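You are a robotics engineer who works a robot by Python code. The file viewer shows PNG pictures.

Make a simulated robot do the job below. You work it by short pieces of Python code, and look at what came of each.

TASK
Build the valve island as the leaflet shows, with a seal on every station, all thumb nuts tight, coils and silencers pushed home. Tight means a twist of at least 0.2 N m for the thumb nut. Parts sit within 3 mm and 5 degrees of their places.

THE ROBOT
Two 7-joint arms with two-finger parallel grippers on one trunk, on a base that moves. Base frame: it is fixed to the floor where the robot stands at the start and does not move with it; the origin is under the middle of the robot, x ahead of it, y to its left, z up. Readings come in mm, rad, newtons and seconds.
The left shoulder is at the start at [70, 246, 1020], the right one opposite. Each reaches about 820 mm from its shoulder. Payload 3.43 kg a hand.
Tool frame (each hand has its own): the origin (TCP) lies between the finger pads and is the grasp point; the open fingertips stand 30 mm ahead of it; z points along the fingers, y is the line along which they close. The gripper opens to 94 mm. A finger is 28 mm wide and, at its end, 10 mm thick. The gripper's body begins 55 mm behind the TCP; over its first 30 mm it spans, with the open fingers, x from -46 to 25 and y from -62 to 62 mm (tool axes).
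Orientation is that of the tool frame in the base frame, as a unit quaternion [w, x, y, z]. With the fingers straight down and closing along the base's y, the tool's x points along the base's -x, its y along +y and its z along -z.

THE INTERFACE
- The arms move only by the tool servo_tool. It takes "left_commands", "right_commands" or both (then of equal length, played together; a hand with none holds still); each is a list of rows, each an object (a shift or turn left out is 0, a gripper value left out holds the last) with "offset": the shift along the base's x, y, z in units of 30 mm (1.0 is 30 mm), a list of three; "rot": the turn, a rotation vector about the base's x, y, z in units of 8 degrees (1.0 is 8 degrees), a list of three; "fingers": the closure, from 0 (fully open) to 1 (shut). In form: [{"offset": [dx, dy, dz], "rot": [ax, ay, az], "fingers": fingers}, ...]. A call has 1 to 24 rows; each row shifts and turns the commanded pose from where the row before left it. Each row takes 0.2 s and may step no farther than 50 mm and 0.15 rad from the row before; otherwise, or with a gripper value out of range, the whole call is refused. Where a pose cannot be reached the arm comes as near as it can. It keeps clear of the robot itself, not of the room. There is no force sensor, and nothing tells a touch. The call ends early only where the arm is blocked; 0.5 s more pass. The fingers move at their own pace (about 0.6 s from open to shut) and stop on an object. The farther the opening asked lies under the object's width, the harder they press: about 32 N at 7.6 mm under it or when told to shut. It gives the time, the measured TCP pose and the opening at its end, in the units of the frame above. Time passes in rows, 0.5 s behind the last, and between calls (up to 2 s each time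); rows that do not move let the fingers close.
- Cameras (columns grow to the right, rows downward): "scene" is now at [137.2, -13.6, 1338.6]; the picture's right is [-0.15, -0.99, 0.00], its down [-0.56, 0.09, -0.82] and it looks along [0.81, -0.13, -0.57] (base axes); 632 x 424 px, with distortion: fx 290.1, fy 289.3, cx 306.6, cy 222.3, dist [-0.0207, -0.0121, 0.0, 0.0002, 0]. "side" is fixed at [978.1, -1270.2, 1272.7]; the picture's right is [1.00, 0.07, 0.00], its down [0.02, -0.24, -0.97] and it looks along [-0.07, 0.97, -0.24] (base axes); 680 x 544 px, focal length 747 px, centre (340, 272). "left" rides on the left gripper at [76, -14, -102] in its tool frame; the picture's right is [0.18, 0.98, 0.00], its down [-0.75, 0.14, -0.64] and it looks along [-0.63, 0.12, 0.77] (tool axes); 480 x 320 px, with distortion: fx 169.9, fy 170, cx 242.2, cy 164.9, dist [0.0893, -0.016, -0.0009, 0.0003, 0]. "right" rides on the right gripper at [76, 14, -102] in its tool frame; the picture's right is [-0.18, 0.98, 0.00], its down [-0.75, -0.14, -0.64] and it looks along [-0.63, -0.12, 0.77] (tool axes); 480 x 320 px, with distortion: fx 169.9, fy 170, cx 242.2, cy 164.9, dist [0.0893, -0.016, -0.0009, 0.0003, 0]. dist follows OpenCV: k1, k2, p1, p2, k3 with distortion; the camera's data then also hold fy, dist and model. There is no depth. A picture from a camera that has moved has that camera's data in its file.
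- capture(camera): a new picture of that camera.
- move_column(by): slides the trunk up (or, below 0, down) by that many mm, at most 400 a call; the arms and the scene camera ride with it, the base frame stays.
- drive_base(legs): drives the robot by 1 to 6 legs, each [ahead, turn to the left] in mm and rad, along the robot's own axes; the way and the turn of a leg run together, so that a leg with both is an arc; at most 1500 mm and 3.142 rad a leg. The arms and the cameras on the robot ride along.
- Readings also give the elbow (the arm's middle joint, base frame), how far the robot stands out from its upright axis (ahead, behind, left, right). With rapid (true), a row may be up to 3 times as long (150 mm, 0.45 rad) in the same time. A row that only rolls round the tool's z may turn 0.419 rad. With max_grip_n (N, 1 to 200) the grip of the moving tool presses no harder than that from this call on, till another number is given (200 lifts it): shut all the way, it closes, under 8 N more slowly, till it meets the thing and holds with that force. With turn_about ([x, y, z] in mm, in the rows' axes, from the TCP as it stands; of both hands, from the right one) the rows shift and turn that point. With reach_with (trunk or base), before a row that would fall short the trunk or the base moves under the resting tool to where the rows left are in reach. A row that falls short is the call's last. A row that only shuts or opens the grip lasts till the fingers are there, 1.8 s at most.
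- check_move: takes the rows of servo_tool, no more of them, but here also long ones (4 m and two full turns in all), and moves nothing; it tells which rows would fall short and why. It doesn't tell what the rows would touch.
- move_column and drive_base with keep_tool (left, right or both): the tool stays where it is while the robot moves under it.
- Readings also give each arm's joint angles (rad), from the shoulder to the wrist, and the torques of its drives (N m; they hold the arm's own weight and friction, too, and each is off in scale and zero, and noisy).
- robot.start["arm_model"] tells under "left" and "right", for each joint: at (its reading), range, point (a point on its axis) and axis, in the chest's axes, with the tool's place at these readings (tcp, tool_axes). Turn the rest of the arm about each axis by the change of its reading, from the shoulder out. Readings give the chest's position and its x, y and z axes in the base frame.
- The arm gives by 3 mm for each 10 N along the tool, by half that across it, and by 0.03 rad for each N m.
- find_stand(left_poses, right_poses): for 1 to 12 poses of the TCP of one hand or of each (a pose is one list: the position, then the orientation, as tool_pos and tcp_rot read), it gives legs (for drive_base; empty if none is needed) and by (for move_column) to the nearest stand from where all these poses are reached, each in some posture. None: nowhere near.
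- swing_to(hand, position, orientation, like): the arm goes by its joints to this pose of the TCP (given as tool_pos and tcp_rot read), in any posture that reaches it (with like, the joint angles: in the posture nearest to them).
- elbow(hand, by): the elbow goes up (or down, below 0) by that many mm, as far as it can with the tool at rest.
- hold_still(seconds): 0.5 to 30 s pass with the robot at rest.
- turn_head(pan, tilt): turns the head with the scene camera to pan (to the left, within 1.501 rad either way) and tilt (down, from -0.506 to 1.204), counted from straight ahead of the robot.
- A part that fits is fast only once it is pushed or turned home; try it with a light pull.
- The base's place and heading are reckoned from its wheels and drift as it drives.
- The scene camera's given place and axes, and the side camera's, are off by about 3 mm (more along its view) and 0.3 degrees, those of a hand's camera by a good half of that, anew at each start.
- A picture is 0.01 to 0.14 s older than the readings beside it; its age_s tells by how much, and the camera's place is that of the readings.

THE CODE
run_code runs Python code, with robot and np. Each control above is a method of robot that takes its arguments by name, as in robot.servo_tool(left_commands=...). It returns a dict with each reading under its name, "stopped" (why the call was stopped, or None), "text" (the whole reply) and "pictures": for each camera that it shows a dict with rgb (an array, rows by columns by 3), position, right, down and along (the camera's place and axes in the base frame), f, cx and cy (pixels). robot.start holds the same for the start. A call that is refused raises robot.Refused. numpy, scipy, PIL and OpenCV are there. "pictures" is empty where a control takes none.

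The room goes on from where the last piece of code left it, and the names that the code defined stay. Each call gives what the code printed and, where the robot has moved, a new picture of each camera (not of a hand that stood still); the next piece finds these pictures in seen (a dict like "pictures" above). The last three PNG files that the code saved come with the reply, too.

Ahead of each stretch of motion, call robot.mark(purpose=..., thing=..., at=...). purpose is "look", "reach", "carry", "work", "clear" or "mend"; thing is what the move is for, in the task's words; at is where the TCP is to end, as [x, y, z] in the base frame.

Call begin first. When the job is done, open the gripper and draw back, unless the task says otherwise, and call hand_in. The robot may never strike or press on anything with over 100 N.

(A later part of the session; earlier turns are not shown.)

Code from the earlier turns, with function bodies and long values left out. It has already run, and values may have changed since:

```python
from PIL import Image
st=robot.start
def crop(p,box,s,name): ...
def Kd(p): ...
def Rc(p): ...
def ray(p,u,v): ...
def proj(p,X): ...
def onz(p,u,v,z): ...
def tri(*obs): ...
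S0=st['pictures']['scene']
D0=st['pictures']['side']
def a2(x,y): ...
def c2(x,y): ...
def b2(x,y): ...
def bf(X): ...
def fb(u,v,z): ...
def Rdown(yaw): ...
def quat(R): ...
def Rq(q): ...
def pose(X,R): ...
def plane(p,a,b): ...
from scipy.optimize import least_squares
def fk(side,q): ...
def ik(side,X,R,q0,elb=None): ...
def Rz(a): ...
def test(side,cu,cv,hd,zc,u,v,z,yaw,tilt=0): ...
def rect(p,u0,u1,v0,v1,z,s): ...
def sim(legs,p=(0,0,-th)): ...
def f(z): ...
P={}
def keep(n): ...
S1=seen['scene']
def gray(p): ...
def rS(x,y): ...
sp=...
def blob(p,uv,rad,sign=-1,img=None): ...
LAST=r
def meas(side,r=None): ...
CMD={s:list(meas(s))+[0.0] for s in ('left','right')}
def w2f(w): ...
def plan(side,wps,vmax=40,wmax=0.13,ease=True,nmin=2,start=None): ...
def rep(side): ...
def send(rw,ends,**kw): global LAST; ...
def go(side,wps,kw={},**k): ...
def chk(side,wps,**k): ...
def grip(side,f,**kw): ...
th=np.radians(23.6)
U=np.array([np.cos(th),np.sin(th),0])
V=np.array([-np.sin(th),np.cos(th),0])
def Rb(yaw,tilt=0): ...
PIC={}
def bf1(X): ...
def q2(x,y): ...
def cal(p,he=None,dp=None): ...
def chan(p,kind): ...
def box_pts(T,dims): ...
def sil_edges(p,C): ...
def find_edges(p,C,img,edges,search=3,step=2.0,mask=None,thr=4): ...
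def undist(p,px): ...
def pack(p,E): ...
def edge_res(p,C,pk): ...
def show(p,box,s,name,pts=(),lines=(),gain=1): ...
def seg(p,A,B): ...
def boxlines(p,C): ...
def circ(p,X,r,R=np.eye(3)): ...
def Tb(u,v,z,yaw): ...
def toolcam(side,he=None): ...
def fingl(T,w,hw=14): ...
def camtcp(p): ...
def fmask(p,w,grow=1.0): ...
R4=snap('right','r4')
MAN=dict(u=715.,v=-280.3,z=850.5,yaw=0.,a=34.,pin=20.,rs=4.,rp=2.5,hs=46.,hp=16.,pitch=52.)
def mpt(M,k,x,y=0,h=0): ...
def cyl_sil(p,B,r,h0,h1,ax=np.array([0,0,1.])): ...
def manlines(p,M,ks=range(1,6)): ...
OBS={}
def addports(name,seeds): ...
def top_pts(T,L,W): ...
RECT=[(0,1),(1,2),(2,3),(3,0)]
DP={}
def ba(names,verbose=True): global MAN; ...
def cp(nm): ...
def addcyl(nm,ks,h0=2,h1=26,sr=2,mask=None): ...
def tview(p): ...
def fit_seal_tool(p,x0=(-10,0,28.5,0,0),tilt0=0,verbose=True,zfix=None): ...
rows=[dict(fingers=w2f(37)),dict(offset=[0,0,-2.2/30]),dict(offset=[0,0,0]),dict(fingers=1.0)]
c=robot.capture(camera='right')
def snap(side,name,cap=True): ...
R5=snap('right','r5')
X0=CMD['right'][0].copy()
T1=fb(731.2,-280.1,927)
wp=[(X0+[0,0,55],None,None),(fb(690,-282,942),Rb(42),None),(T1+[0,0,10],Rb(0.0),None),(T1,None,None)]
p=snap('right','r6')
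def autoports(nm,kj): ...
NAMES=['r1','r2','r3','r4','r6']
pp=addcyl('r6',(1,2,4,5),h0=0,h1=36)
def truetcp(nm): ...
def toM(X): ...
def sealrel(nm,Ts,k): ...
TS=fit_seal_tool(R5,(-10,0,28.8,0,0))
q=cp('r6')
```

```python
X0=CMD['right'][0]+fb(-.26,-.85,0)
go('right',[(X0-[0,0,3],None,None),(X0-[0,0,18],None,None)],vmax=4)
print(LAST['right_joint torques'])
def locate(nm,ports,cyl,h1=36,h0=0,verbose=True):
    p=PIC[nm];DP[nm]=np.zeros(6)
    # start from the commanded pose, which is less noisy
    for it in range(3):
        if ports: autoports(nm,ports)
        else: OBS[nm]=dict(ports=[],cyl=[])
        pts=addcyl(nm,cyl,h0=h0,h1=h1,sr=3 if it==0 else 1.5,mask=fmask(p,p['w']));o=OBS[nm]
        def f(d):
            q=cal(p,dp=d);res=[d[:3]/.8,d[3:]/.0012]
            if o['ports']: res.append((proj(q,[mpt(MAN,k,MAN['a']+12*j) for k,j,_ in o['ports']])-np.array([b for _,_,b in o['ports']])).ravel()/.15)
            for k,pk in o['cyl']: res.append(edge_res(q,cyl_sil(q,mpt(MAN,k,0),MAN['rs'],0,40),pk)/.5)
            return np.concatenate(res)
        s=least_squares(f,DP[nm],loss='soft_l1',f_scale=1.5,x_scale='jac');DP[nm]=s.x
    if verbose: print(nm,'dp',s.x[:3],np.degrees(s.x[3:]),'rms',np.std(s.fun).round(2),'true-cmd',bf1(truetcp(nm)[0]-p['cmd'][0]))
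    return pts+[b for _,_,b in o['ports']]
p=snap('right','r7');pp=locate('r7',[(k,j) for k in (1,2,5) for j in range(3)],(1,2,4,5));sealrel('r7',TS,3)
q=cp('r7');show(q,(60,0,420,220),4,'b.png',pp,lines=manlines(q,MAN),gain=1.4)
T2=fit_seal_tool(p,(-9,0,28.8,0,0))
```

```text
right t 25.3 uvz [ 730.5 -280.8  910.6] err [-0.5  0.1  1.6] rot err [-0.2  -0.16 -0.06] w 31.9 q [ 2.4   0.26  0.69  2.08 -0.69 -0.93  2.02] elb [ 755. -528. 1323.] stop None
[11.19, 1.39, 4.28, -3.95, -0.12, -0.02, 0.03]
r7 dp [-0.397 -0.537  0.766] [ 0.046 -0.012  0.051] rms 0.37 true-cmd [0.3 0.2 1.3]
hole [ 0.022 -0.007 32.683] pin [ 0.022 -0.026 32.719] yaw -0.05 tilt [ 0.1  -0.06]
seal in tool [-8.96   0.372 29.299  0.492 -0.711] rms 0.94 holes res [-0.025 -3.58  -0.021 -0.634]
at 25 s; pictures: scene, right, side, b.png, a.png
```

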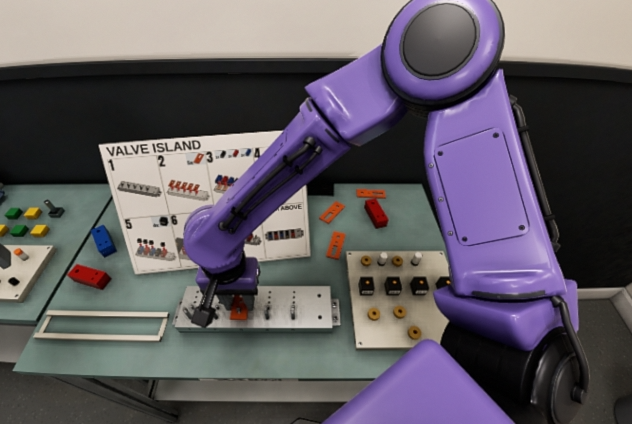

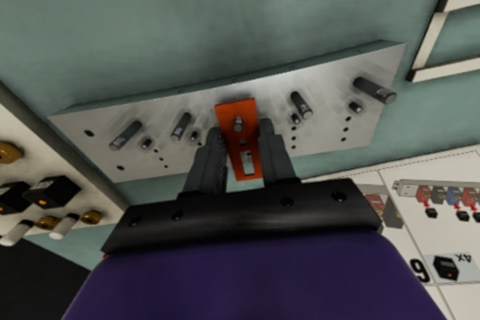

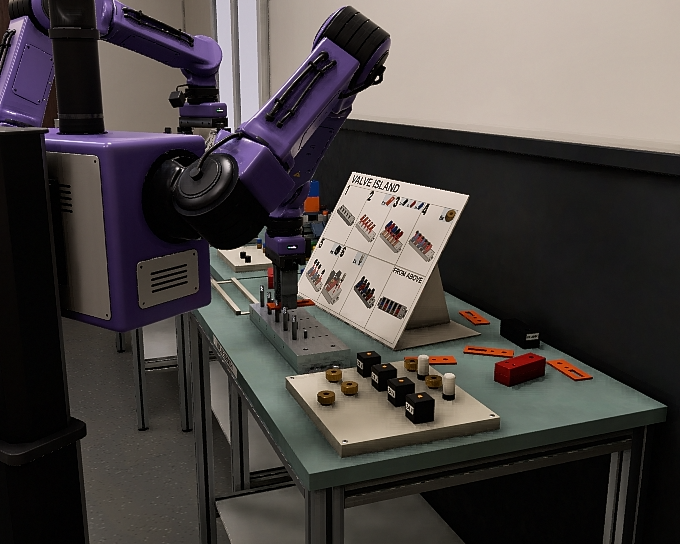

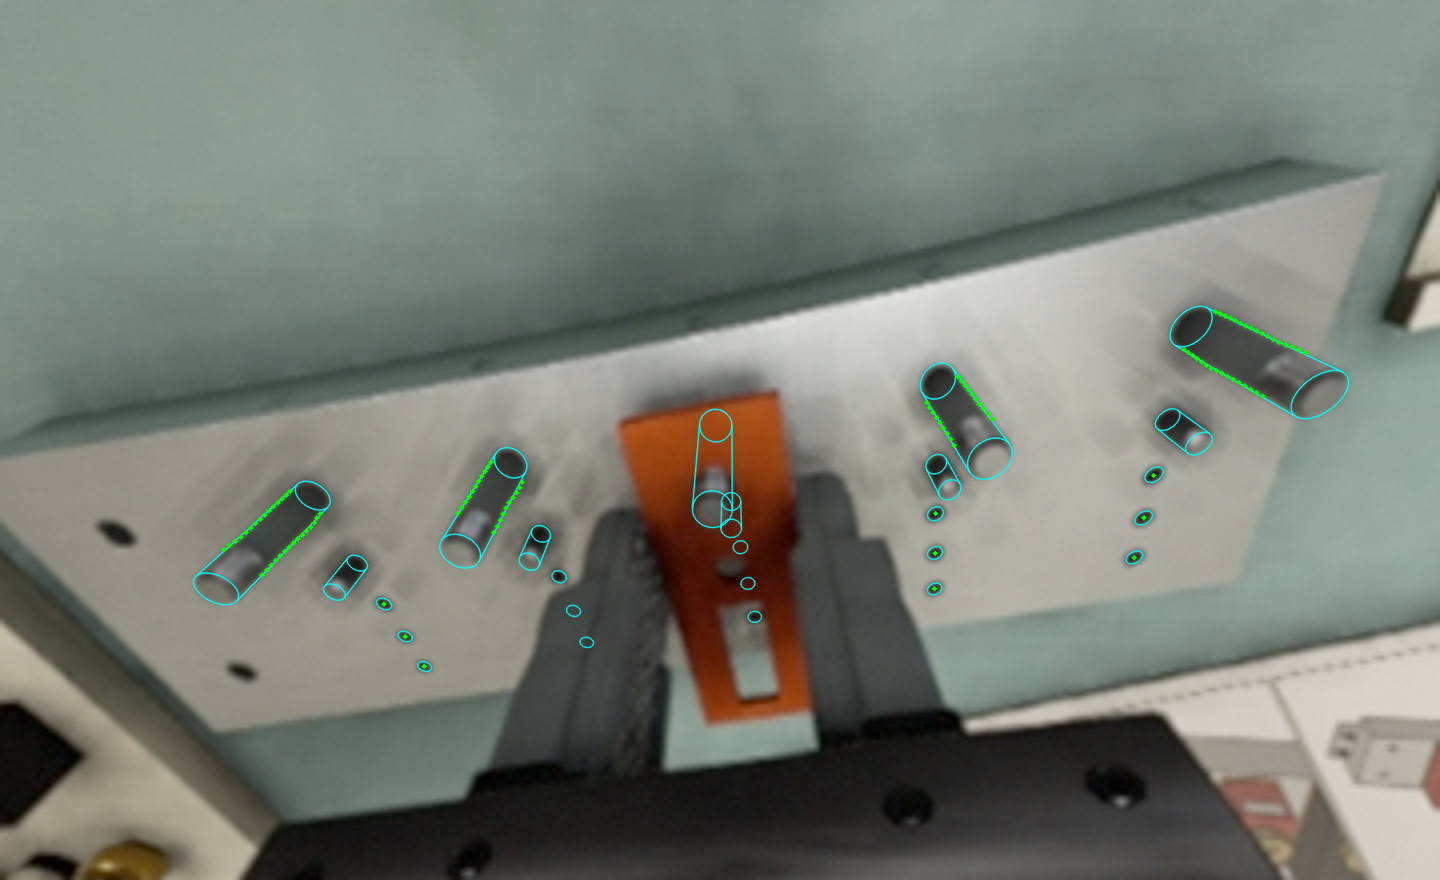

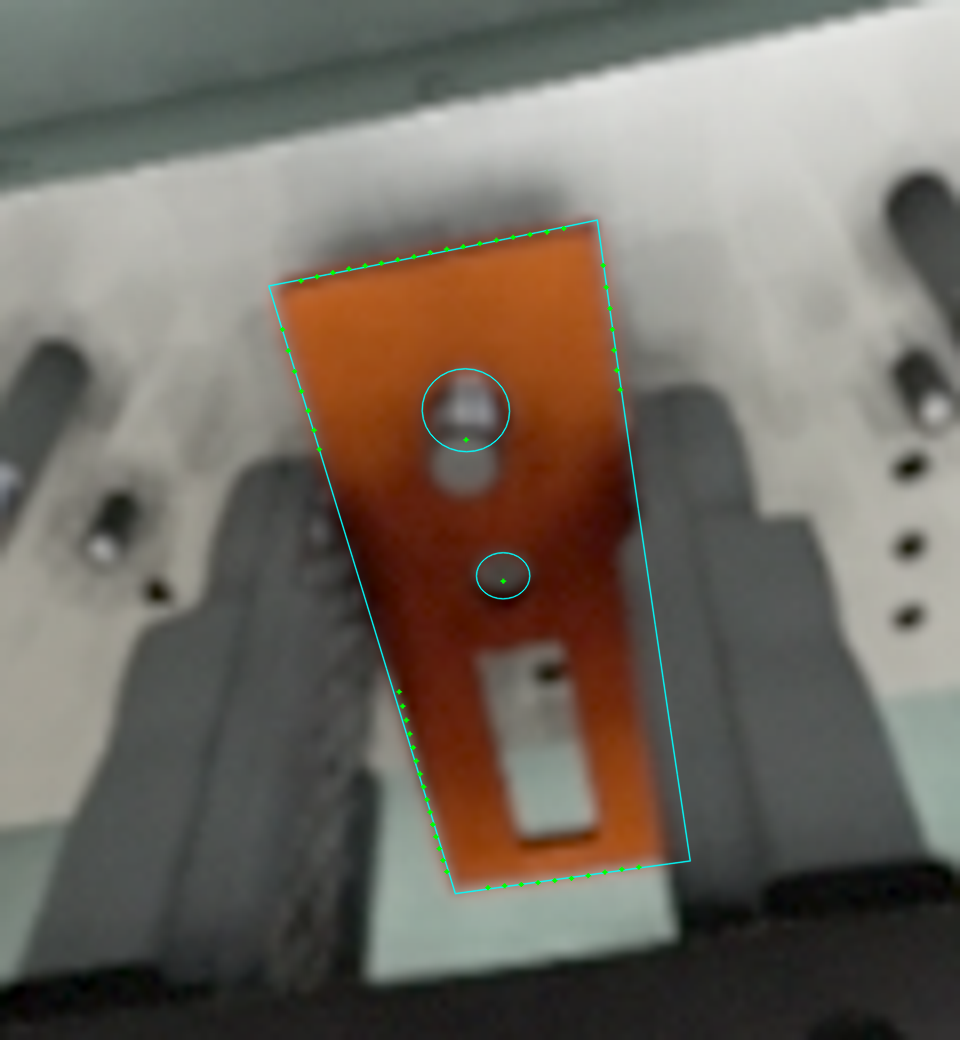

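```python
X0=CMD['right'][0].copy()
rows,e=plan('right',[(X0-[0,0,30],None,None)],vmax=7)
rows+=[dict(offset=[0,0,0]),dict(fingers=w2f(44))];e[2]=w2f(44)
send({'right':rows},{'right':e});print(LAST['right_joint torques'])
p=snap('right','r8');pp=locate('r8',[(k,j) for k in (1,5) for j in range(3)],(1,2,5));sealrel('r8',TS,3)
q=cp('r8');C=top_pts((mpt(MAN,3,26,0,2.5),Tb(0,0,0,MAN['yaw'])[1]),84,32)
show(q,(150,70,330,200),8,'b.png',lines=manlines(q,MAN)+[seg(q,C[i],C[j]) for i,j in RECT],gain=1.4)
# register scene and side cameras
def register(p,X,px,sp=3,sr=.005,w=.3):
    p=dict(p);p['side']='right'
    f=lambda d:np.r_[d[:3]/sp,d[3:]/sr,((proj(cal(p,d),X)-px)/w).ravel()]
    s=least_squares(f,np.zeros(6),loss='soft_l1',x_scale='jac');print('reg',s.x[:3],np.degrees(s.x[3:]),np.std(s.fun[6:])*w);return cal(p,s.x),s.x
SIL=[(1.8,-157.55),(49.8,-157.55)]
XM=[];PX=[]
for k,v in sp.items():
    if k[0]=='p' and k[3]=='0': continue
    XM.append(mpt(MAN,int(k[1]),MAN['a']+12*int(k[3])) if k[0]=='p' else mpt(MAN,3,*SIL['AB'.index(k[1])]))
th_=th;U_,V_=U,V
U=np.array([np.cos(np.radians(25)),np.sin(np.radians(25)),0]);V=np.array([-U[1],U[0],0])
PX=[blob(S1,rS(*v),2.5)[0] for k,v in sp.items() if not(k[0]=='p' and k[3]=='0')]
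U,V=U_,V_
S1c,SHE=register(S1,np.array(XM),np.array(PX))
Image.fromarray(rect(S1c,800,1200,-760,-300,821.3,3)).save('a.png')
Image.fromarray(rect(cp('r1'),800,1200,-760,-300,821.3,3)).save('c.png')
```

```text
right t 27.1 uvz [ 729.4 -280.1  881.8] err [-1.6  0.8  2.8] rot err [0.11 0.02 0.05] w 43.7 q [ 2.33  0.22  0.66  2.06 -0.77 -0.86  2.04] elb [ 761. -514. 1310.] stop None
[10.37, 0.72, 3.75, -2.91, -0.01, -0.08, 0.03]
r8 dp [-1.232  0.918  0.583] [ 0.065 -0.035  0.068] rms 0.54 true-cmd [-0.1  0.1  2.7]
hole [-0.454 -0.01   4.045] pin [-0.454 -0.018  4.056] yaw -0.02 tilt [0.03 0.1 ]
reg [-0.167  6.53   7.03 ] [-0.266  0.065 -0.137] 0.07997154928933226
at 27 s; pictures: scene, right, side, b.png, a.png, c.png
```

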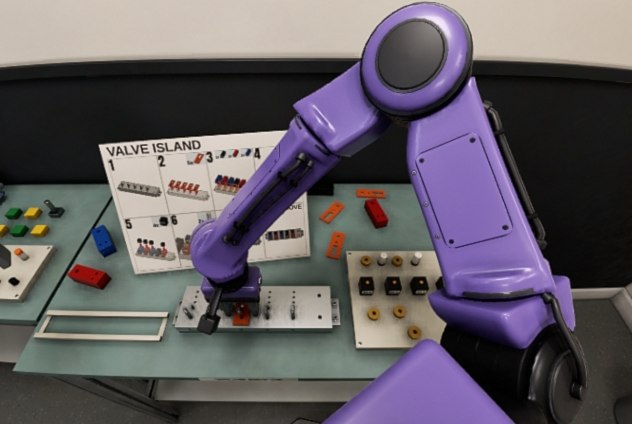

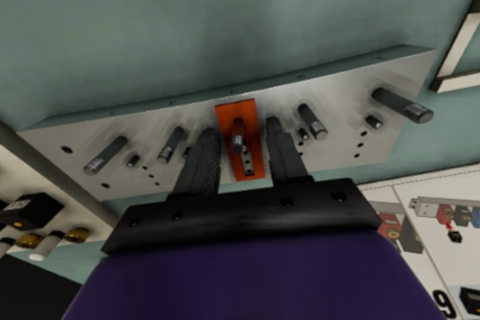

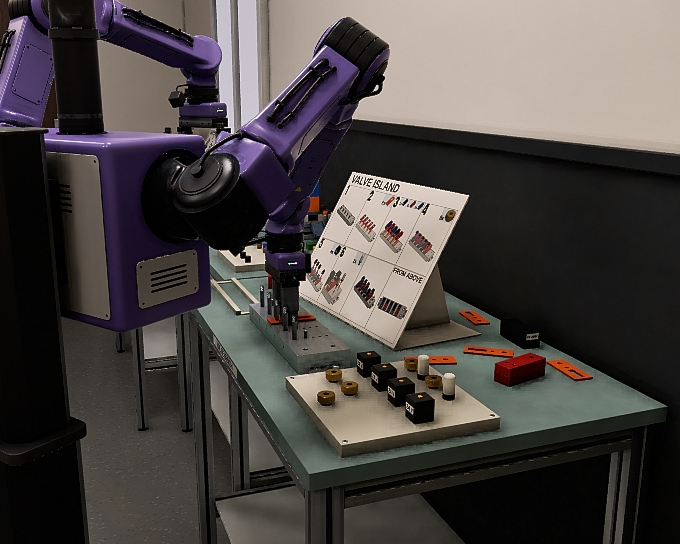

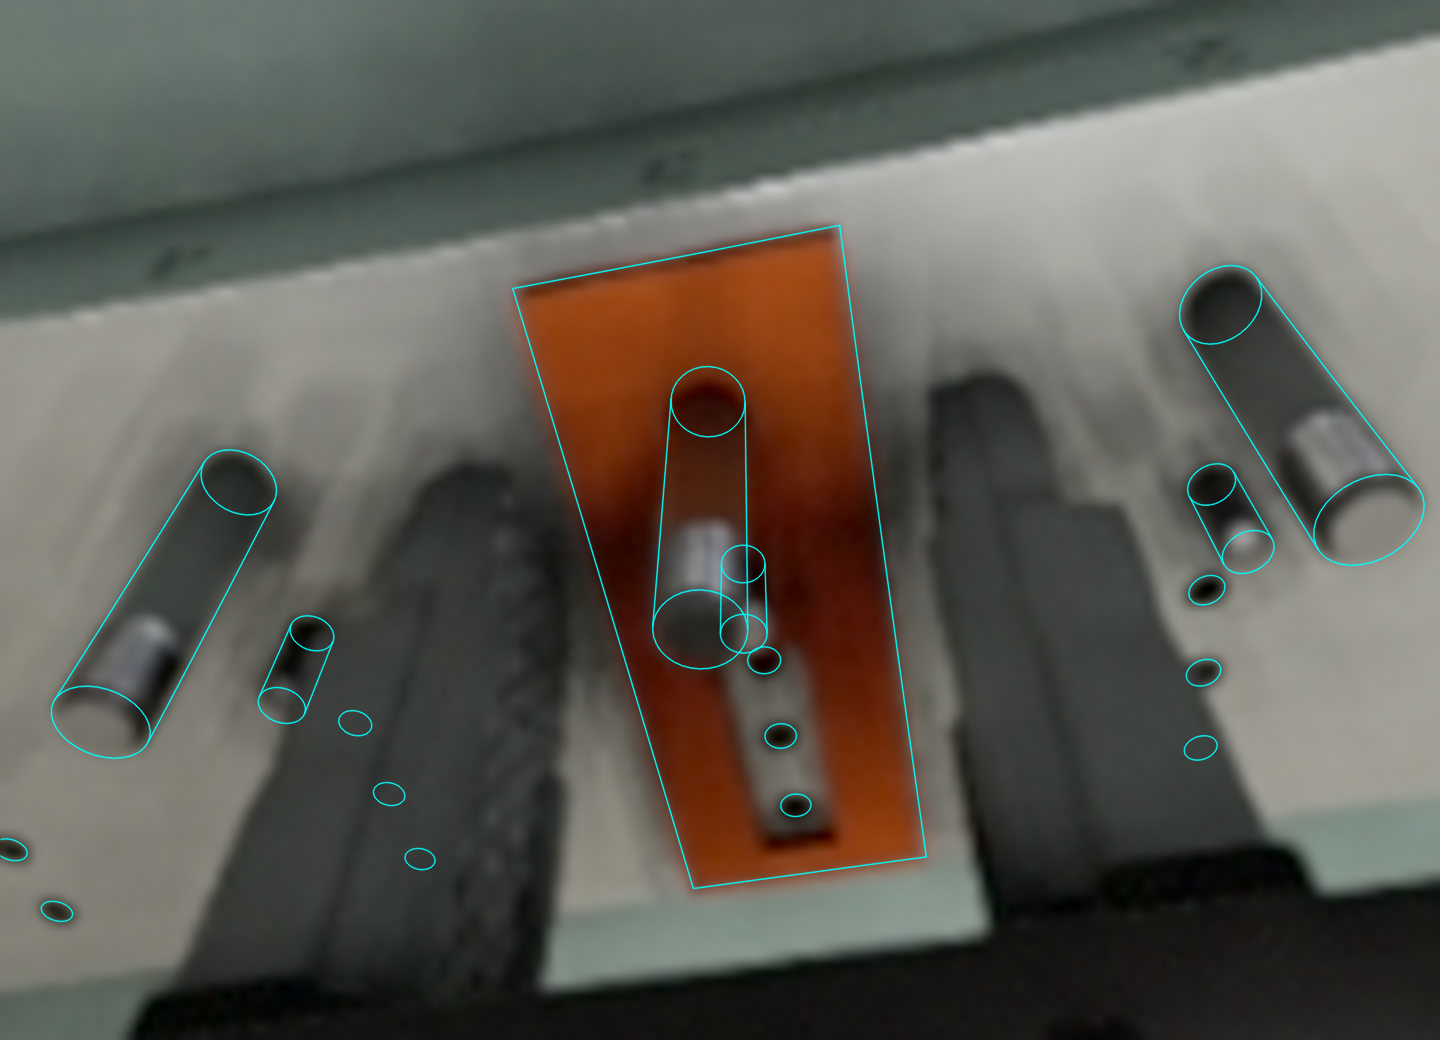

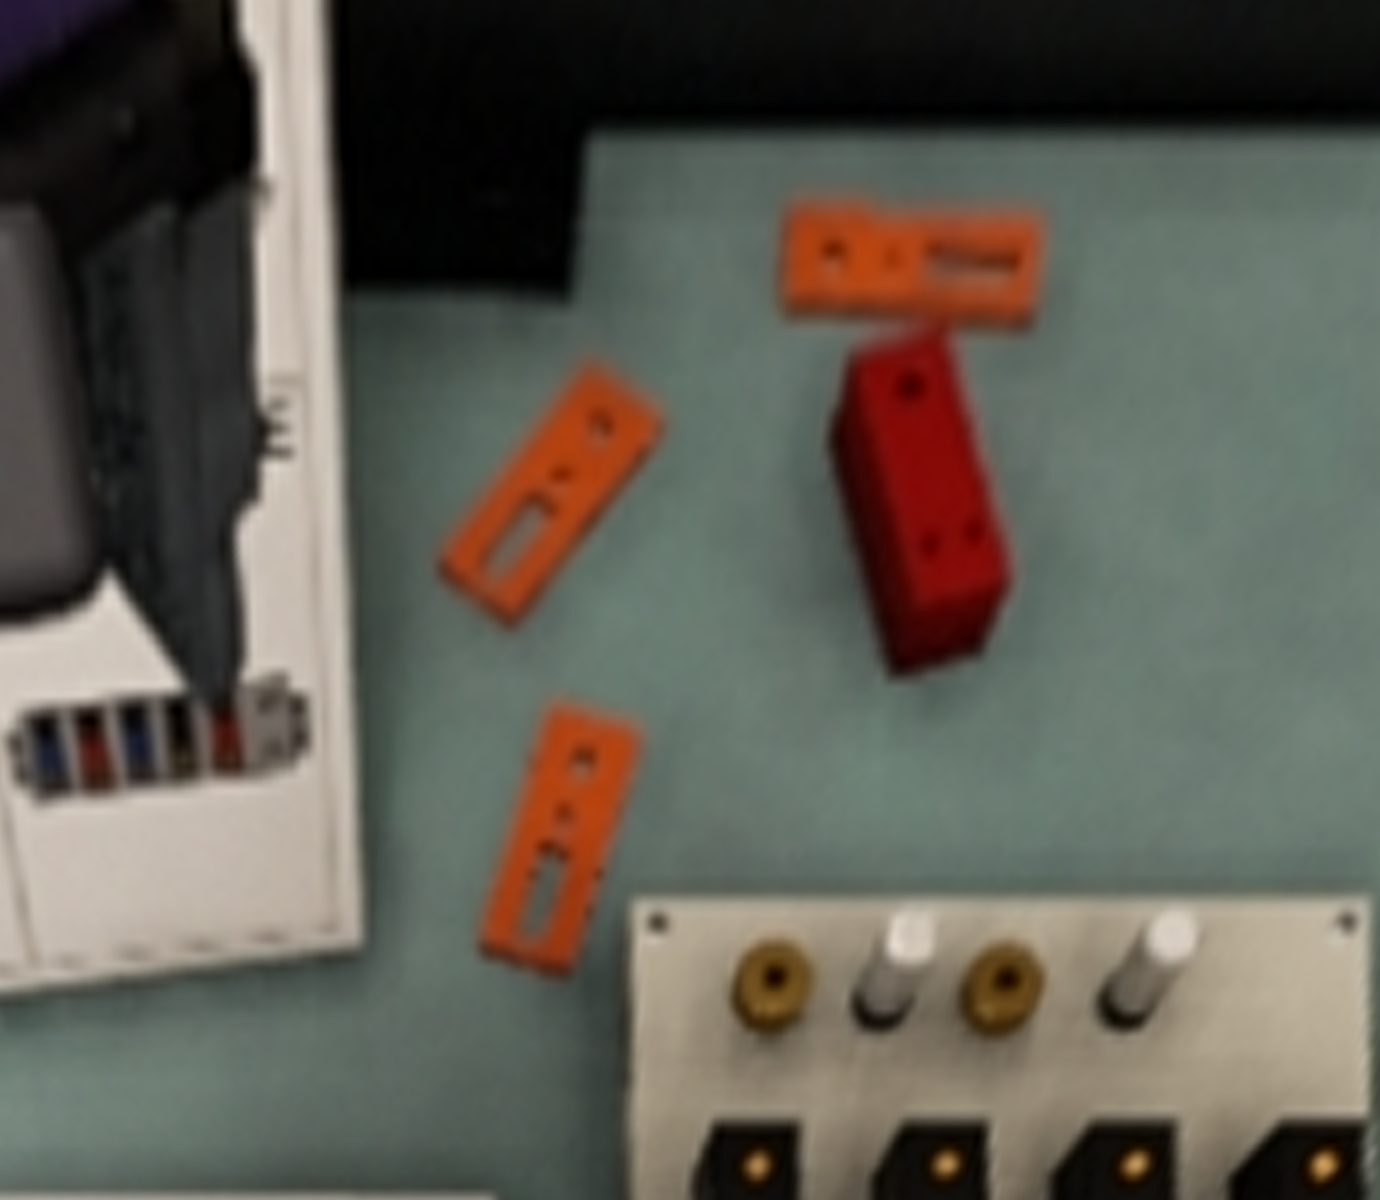

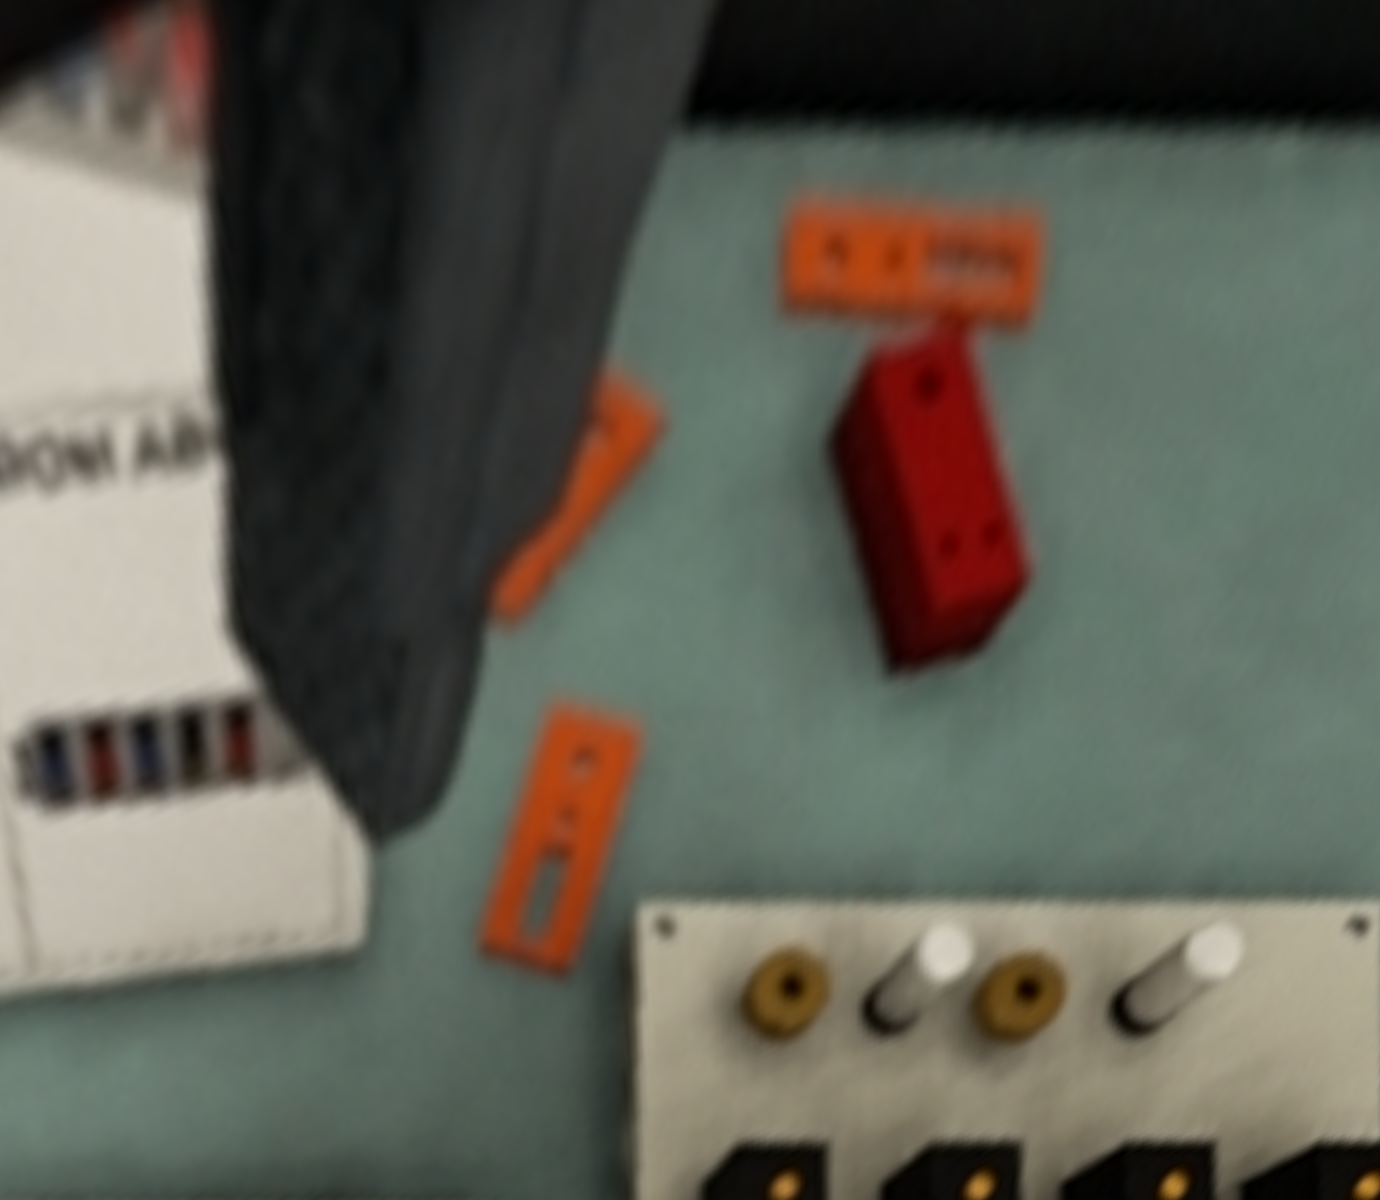

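```python
T=cal(toolcam('right'))
for px in [(125,205),(352,177),(102,250),(383,224),(98,268),(382,236)]:
    r_=ray(T,*px);print(px,[(T['position']+r_*(zz-T['position'][2])/r_[2]).round(0) for zz in (-55,)],(T['position']+r_*(25-T['position'][0])/r_[0]).round(0))
# side camera registered on manifold and seals
XD=[mpt(MAN,3,-19.7,-181.2),mpt(MAN,3,71.2,-181.2),mpt(MAN,3,-19.7,131.2),mpt(MAN,3,*SIL[0]),mpt(MAN,3,*SIL[1]),fb(1036,-484,821.3),fb(1112.7,-604,821.3),fb(884.3,-420.7,819),mpt(MAN,1,0,0,42),mpt(MAN,5,0,0,42)]
PD=[c2(352,318),c2(510,298),c2(210,160),c2(376,297),c2(459,287),c2(926,303),c2(1168,358),c2(645,298),c2(246,108),c2(343,198)]
D0c,DHE=register(D0,np.array(XD),np.array(PD),sp=20,sr=.03,w=.6)
LTR=tri((S1c,303.3,129),(D0c,*b2(947,177)));LTL=tri((S1c,98.8,144.3),(D0c,*b2(360,58)));print(bf1(LTR[0]),LTR[1],bf1(LTL[0]),LTL[1])
print(bf1(onz(S1c,311,257.5,819)),bf1(onz(S1c,135,274.5,819)))
print('stand',bf1(onz(D0c,*c2(902,253),820)),bf1(onz(D0c,*c2(812,212),820)),bf1(onz(D0c,*c2(808,218),821)))
Image.fromarray(rect(D0c,1000,1200,-560,-200,821.3,4)).save('a.png')
# wall foot from scene picture
print([bf1(onz(S1c,*px,0)) for px in [(480,303),(615,300)]])
```

```text
(125, 205) [array([ 27., -45., -55.])] [ 25. -48. -53.]
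(352, 177) [array([ 26.,  47., -55.])] [ 25.  48. -54.]
(102, 250) [array([ -7., -80., -55.])] [ 25. -45. -72.]
(383, 224) [array([ -8.,  66., -55.])] [ 25.  47. -73.]
(98, 268) [array([-28., -98., -55.])] [ 25. -42. -78.]
(382, 236) [array([-20.,  69., -55.])] [ 25.  44. -76.]
reg [-28.026  -0.15    6.804] [-0.334  1.238  0.228] 0.45096579032321543
[1030.6 -404.6 1082.7] [0.7, 0.7] [ 974.3   10.5 1082.6] [1.9, 1.9]
[ 881.3 -423.4  819. ] [830.8  -4.  819. ]
stand [1070.4 -398.8  820. ] [1058.2 -306.3  820. ] [1048.1 -319.3  821. ]
[array([ 1148.1, -1328.2,     0. ]), array([ 1149. , -2104.8,    -0. ])]
at 27 s; pictures: a.png
```

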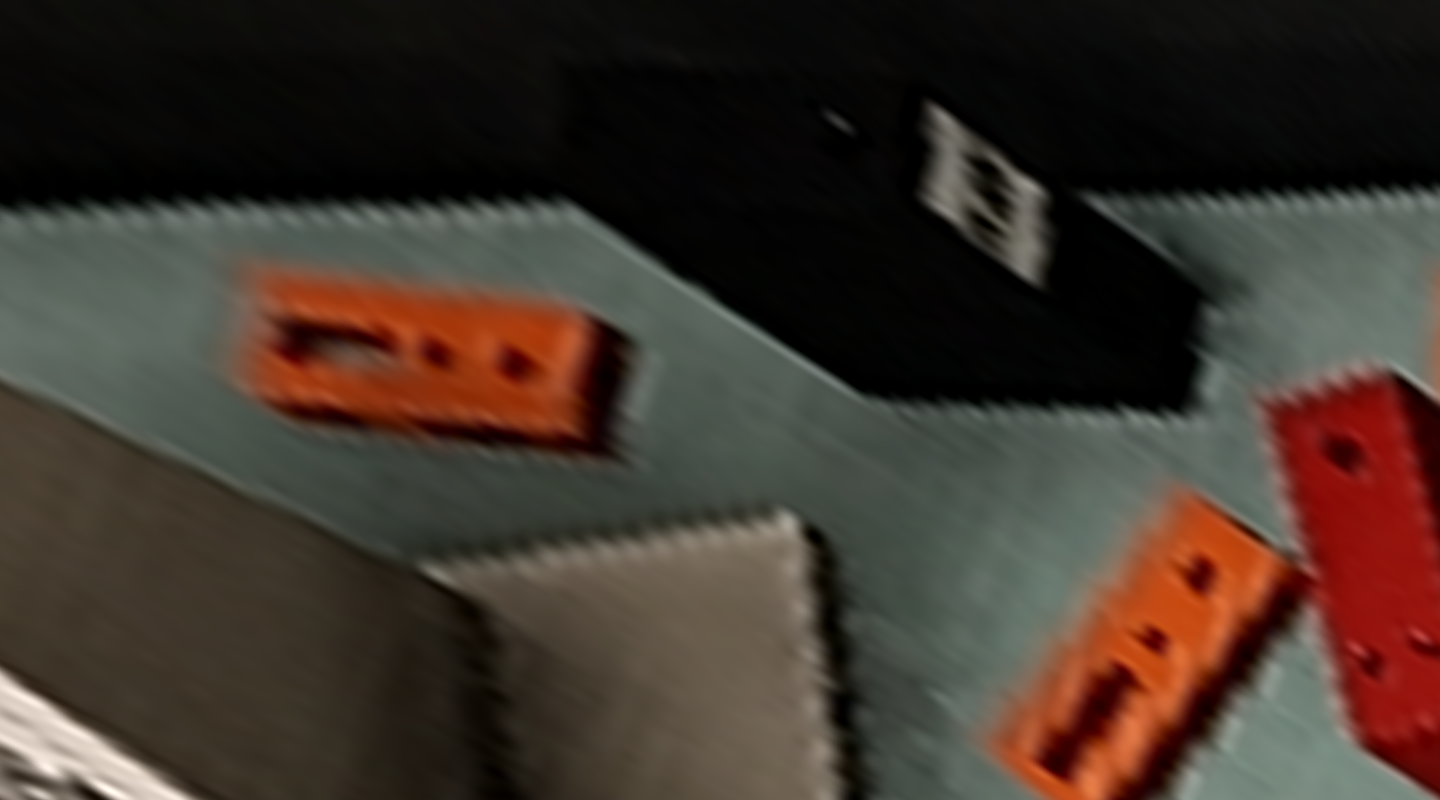

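```python
crop(seen['scene'],(450,270,520,320),16,'a.png')
crop(seen['scene'],(570,270,632,320),16,'b.png')
show(D0,(280,90,680,544),2.5,'c.png',gain=2.2)
```

```text
at 27 s; pictures: a.png, b.png, c.png
```

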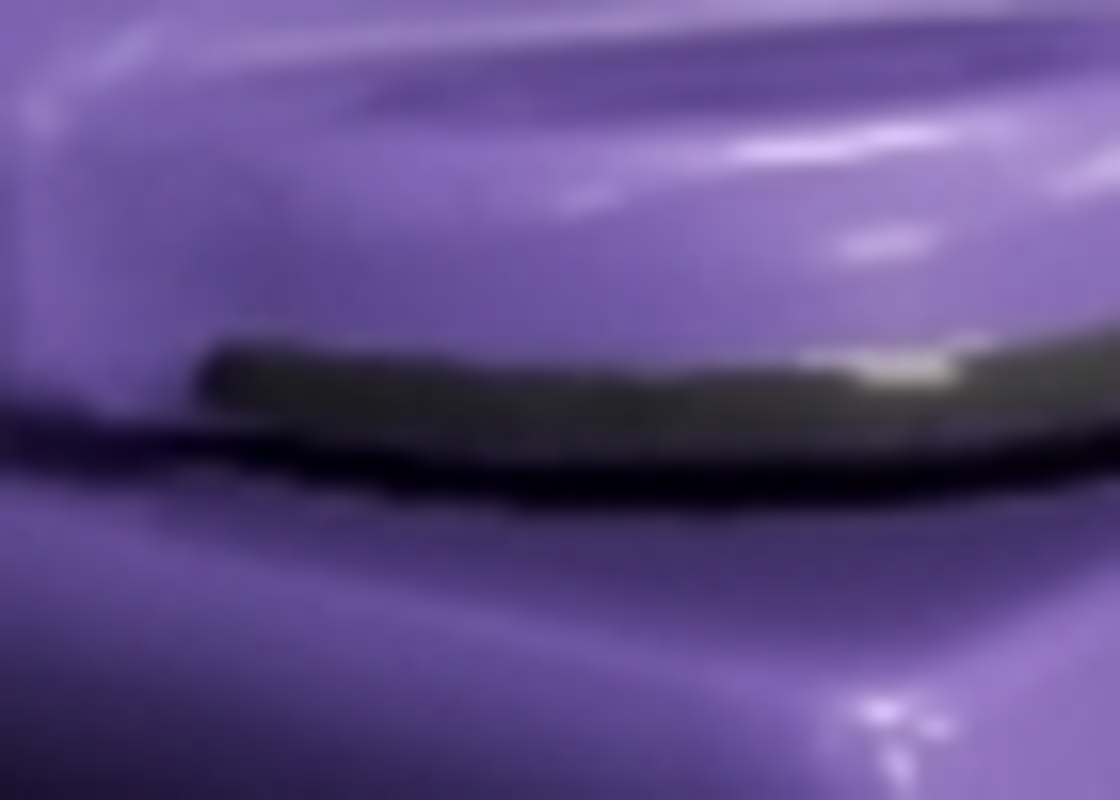

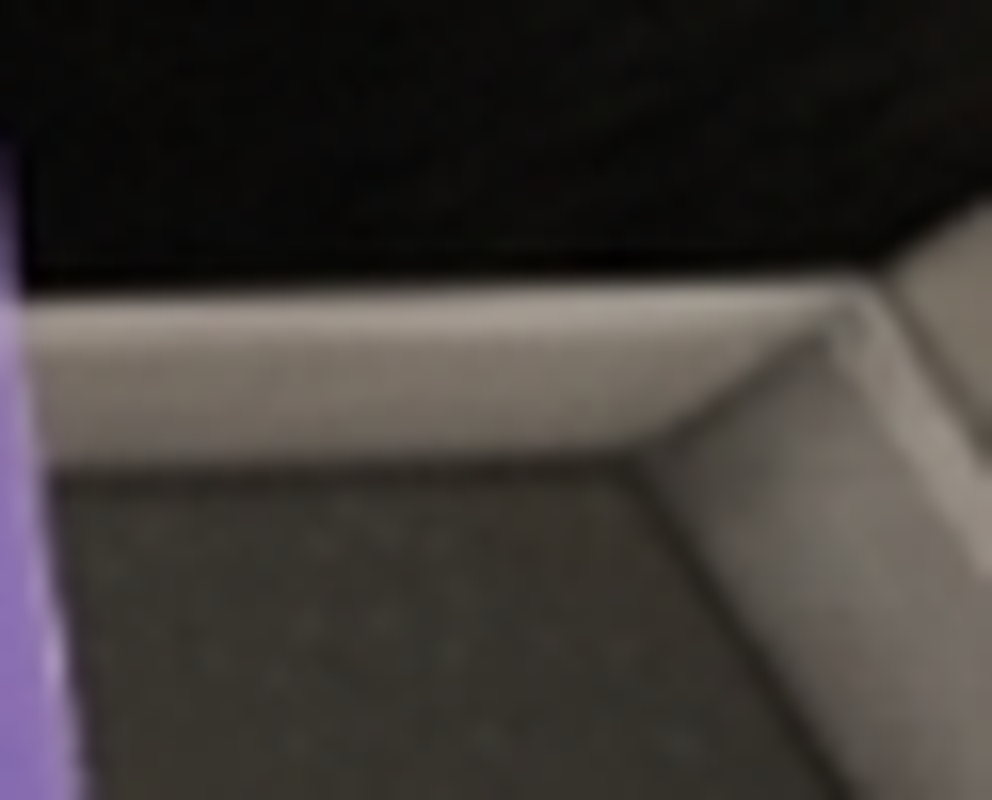

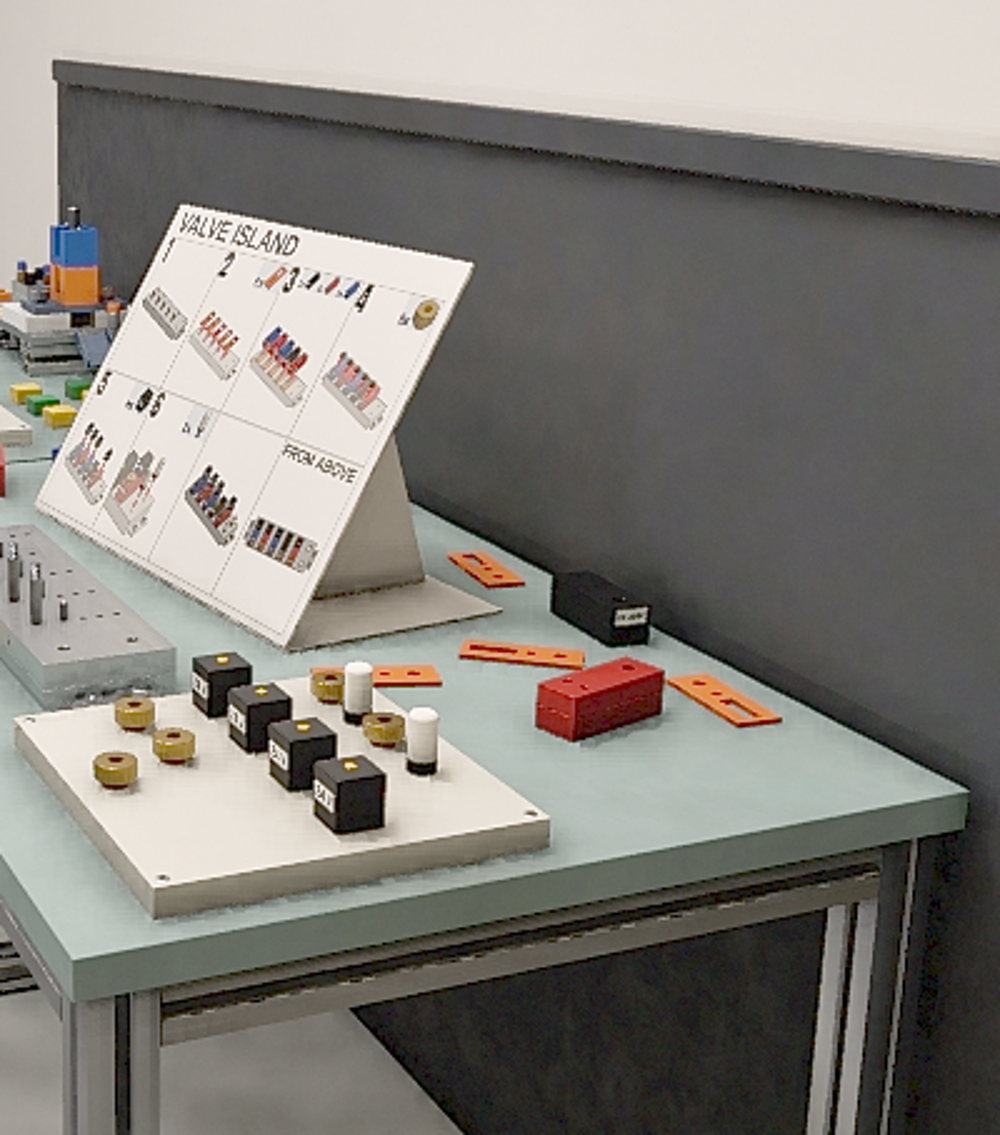

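```python
print([bf1(onz(S1c,*px,0)) for px in [(573,298.7),(608,297.7),(480,301)]],[bf1(onz(S1c,*px,100)) for px in [(573,288),(620,286.7)]])
S0c=dict(S0);S0c['side']='right';S0c=cal(S0c,SHE)
def chestT(r): return np.array(r['chest position']),np.array(r['chest axes']).T
def armpts(r,side):
    C,Rb_=chestT(r);X,R,pts,axs=fk(side,np.array(r[side+'_joint angles']));return pts@Rb_.T+C,axs@Rb_.T,Rb_@X+C,Rb_@R
def sph(p,X,rad):
    d=X-p['position'];D=np.linalg.norm(d);d/=D;a=np.cross(d,[0,0,1.]);a/=np.linalg.norm(a);b=np.cross(d,a)
    return circ(p,X,rad/np.sqrt(1-(rad/D)**2),np.array([a,b,d]).T)
def armlines(p,r,side):
    pts,axs,X,R=armpts(r,side);a6=axs[5]*np.sign(axs[5]@-R[:,2])
    return [seg(p,pts[3],pts[5]),seg(p,pts[5],X),seg(p,pts[5],pts[5]+60*a6),sph(p,pts[5],50),sph(p,pts[5],65),sph(p,pts[3],60),seg(p,pts[1],pts[3])]
show(S0c,(280,60,560,360),3.5,'a.png',lines=armlines(S0c,st,'right'))
Dn=dict(D0c);Dn['rgb']=P['p1']['side']['rgb']
show(D0,(60,40,260,240),5,'b.png',lines=armlines(D0,st,'left'),gain=1.5)
Sn=dict(S1c);Sn['rgb']=seen['scene']['rgb']
show(Sn,(150,0,480,340),3.3,'c.png',lines=armlines(Sn,LAST,'right'),gain=1.2)
```

```text
[array([ 1164.3, -1857.9,     0. ]), array([ 1164.2, -2070.9,     0. ]), array([ 1159.4, -1332.6,     0. ])] [array([ 1175.6, -1791.9,   100. ]), array([ 1176.1, -2068.3,   100. ])]
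at 27 s; pictures: a.png, b.png, c.png
```

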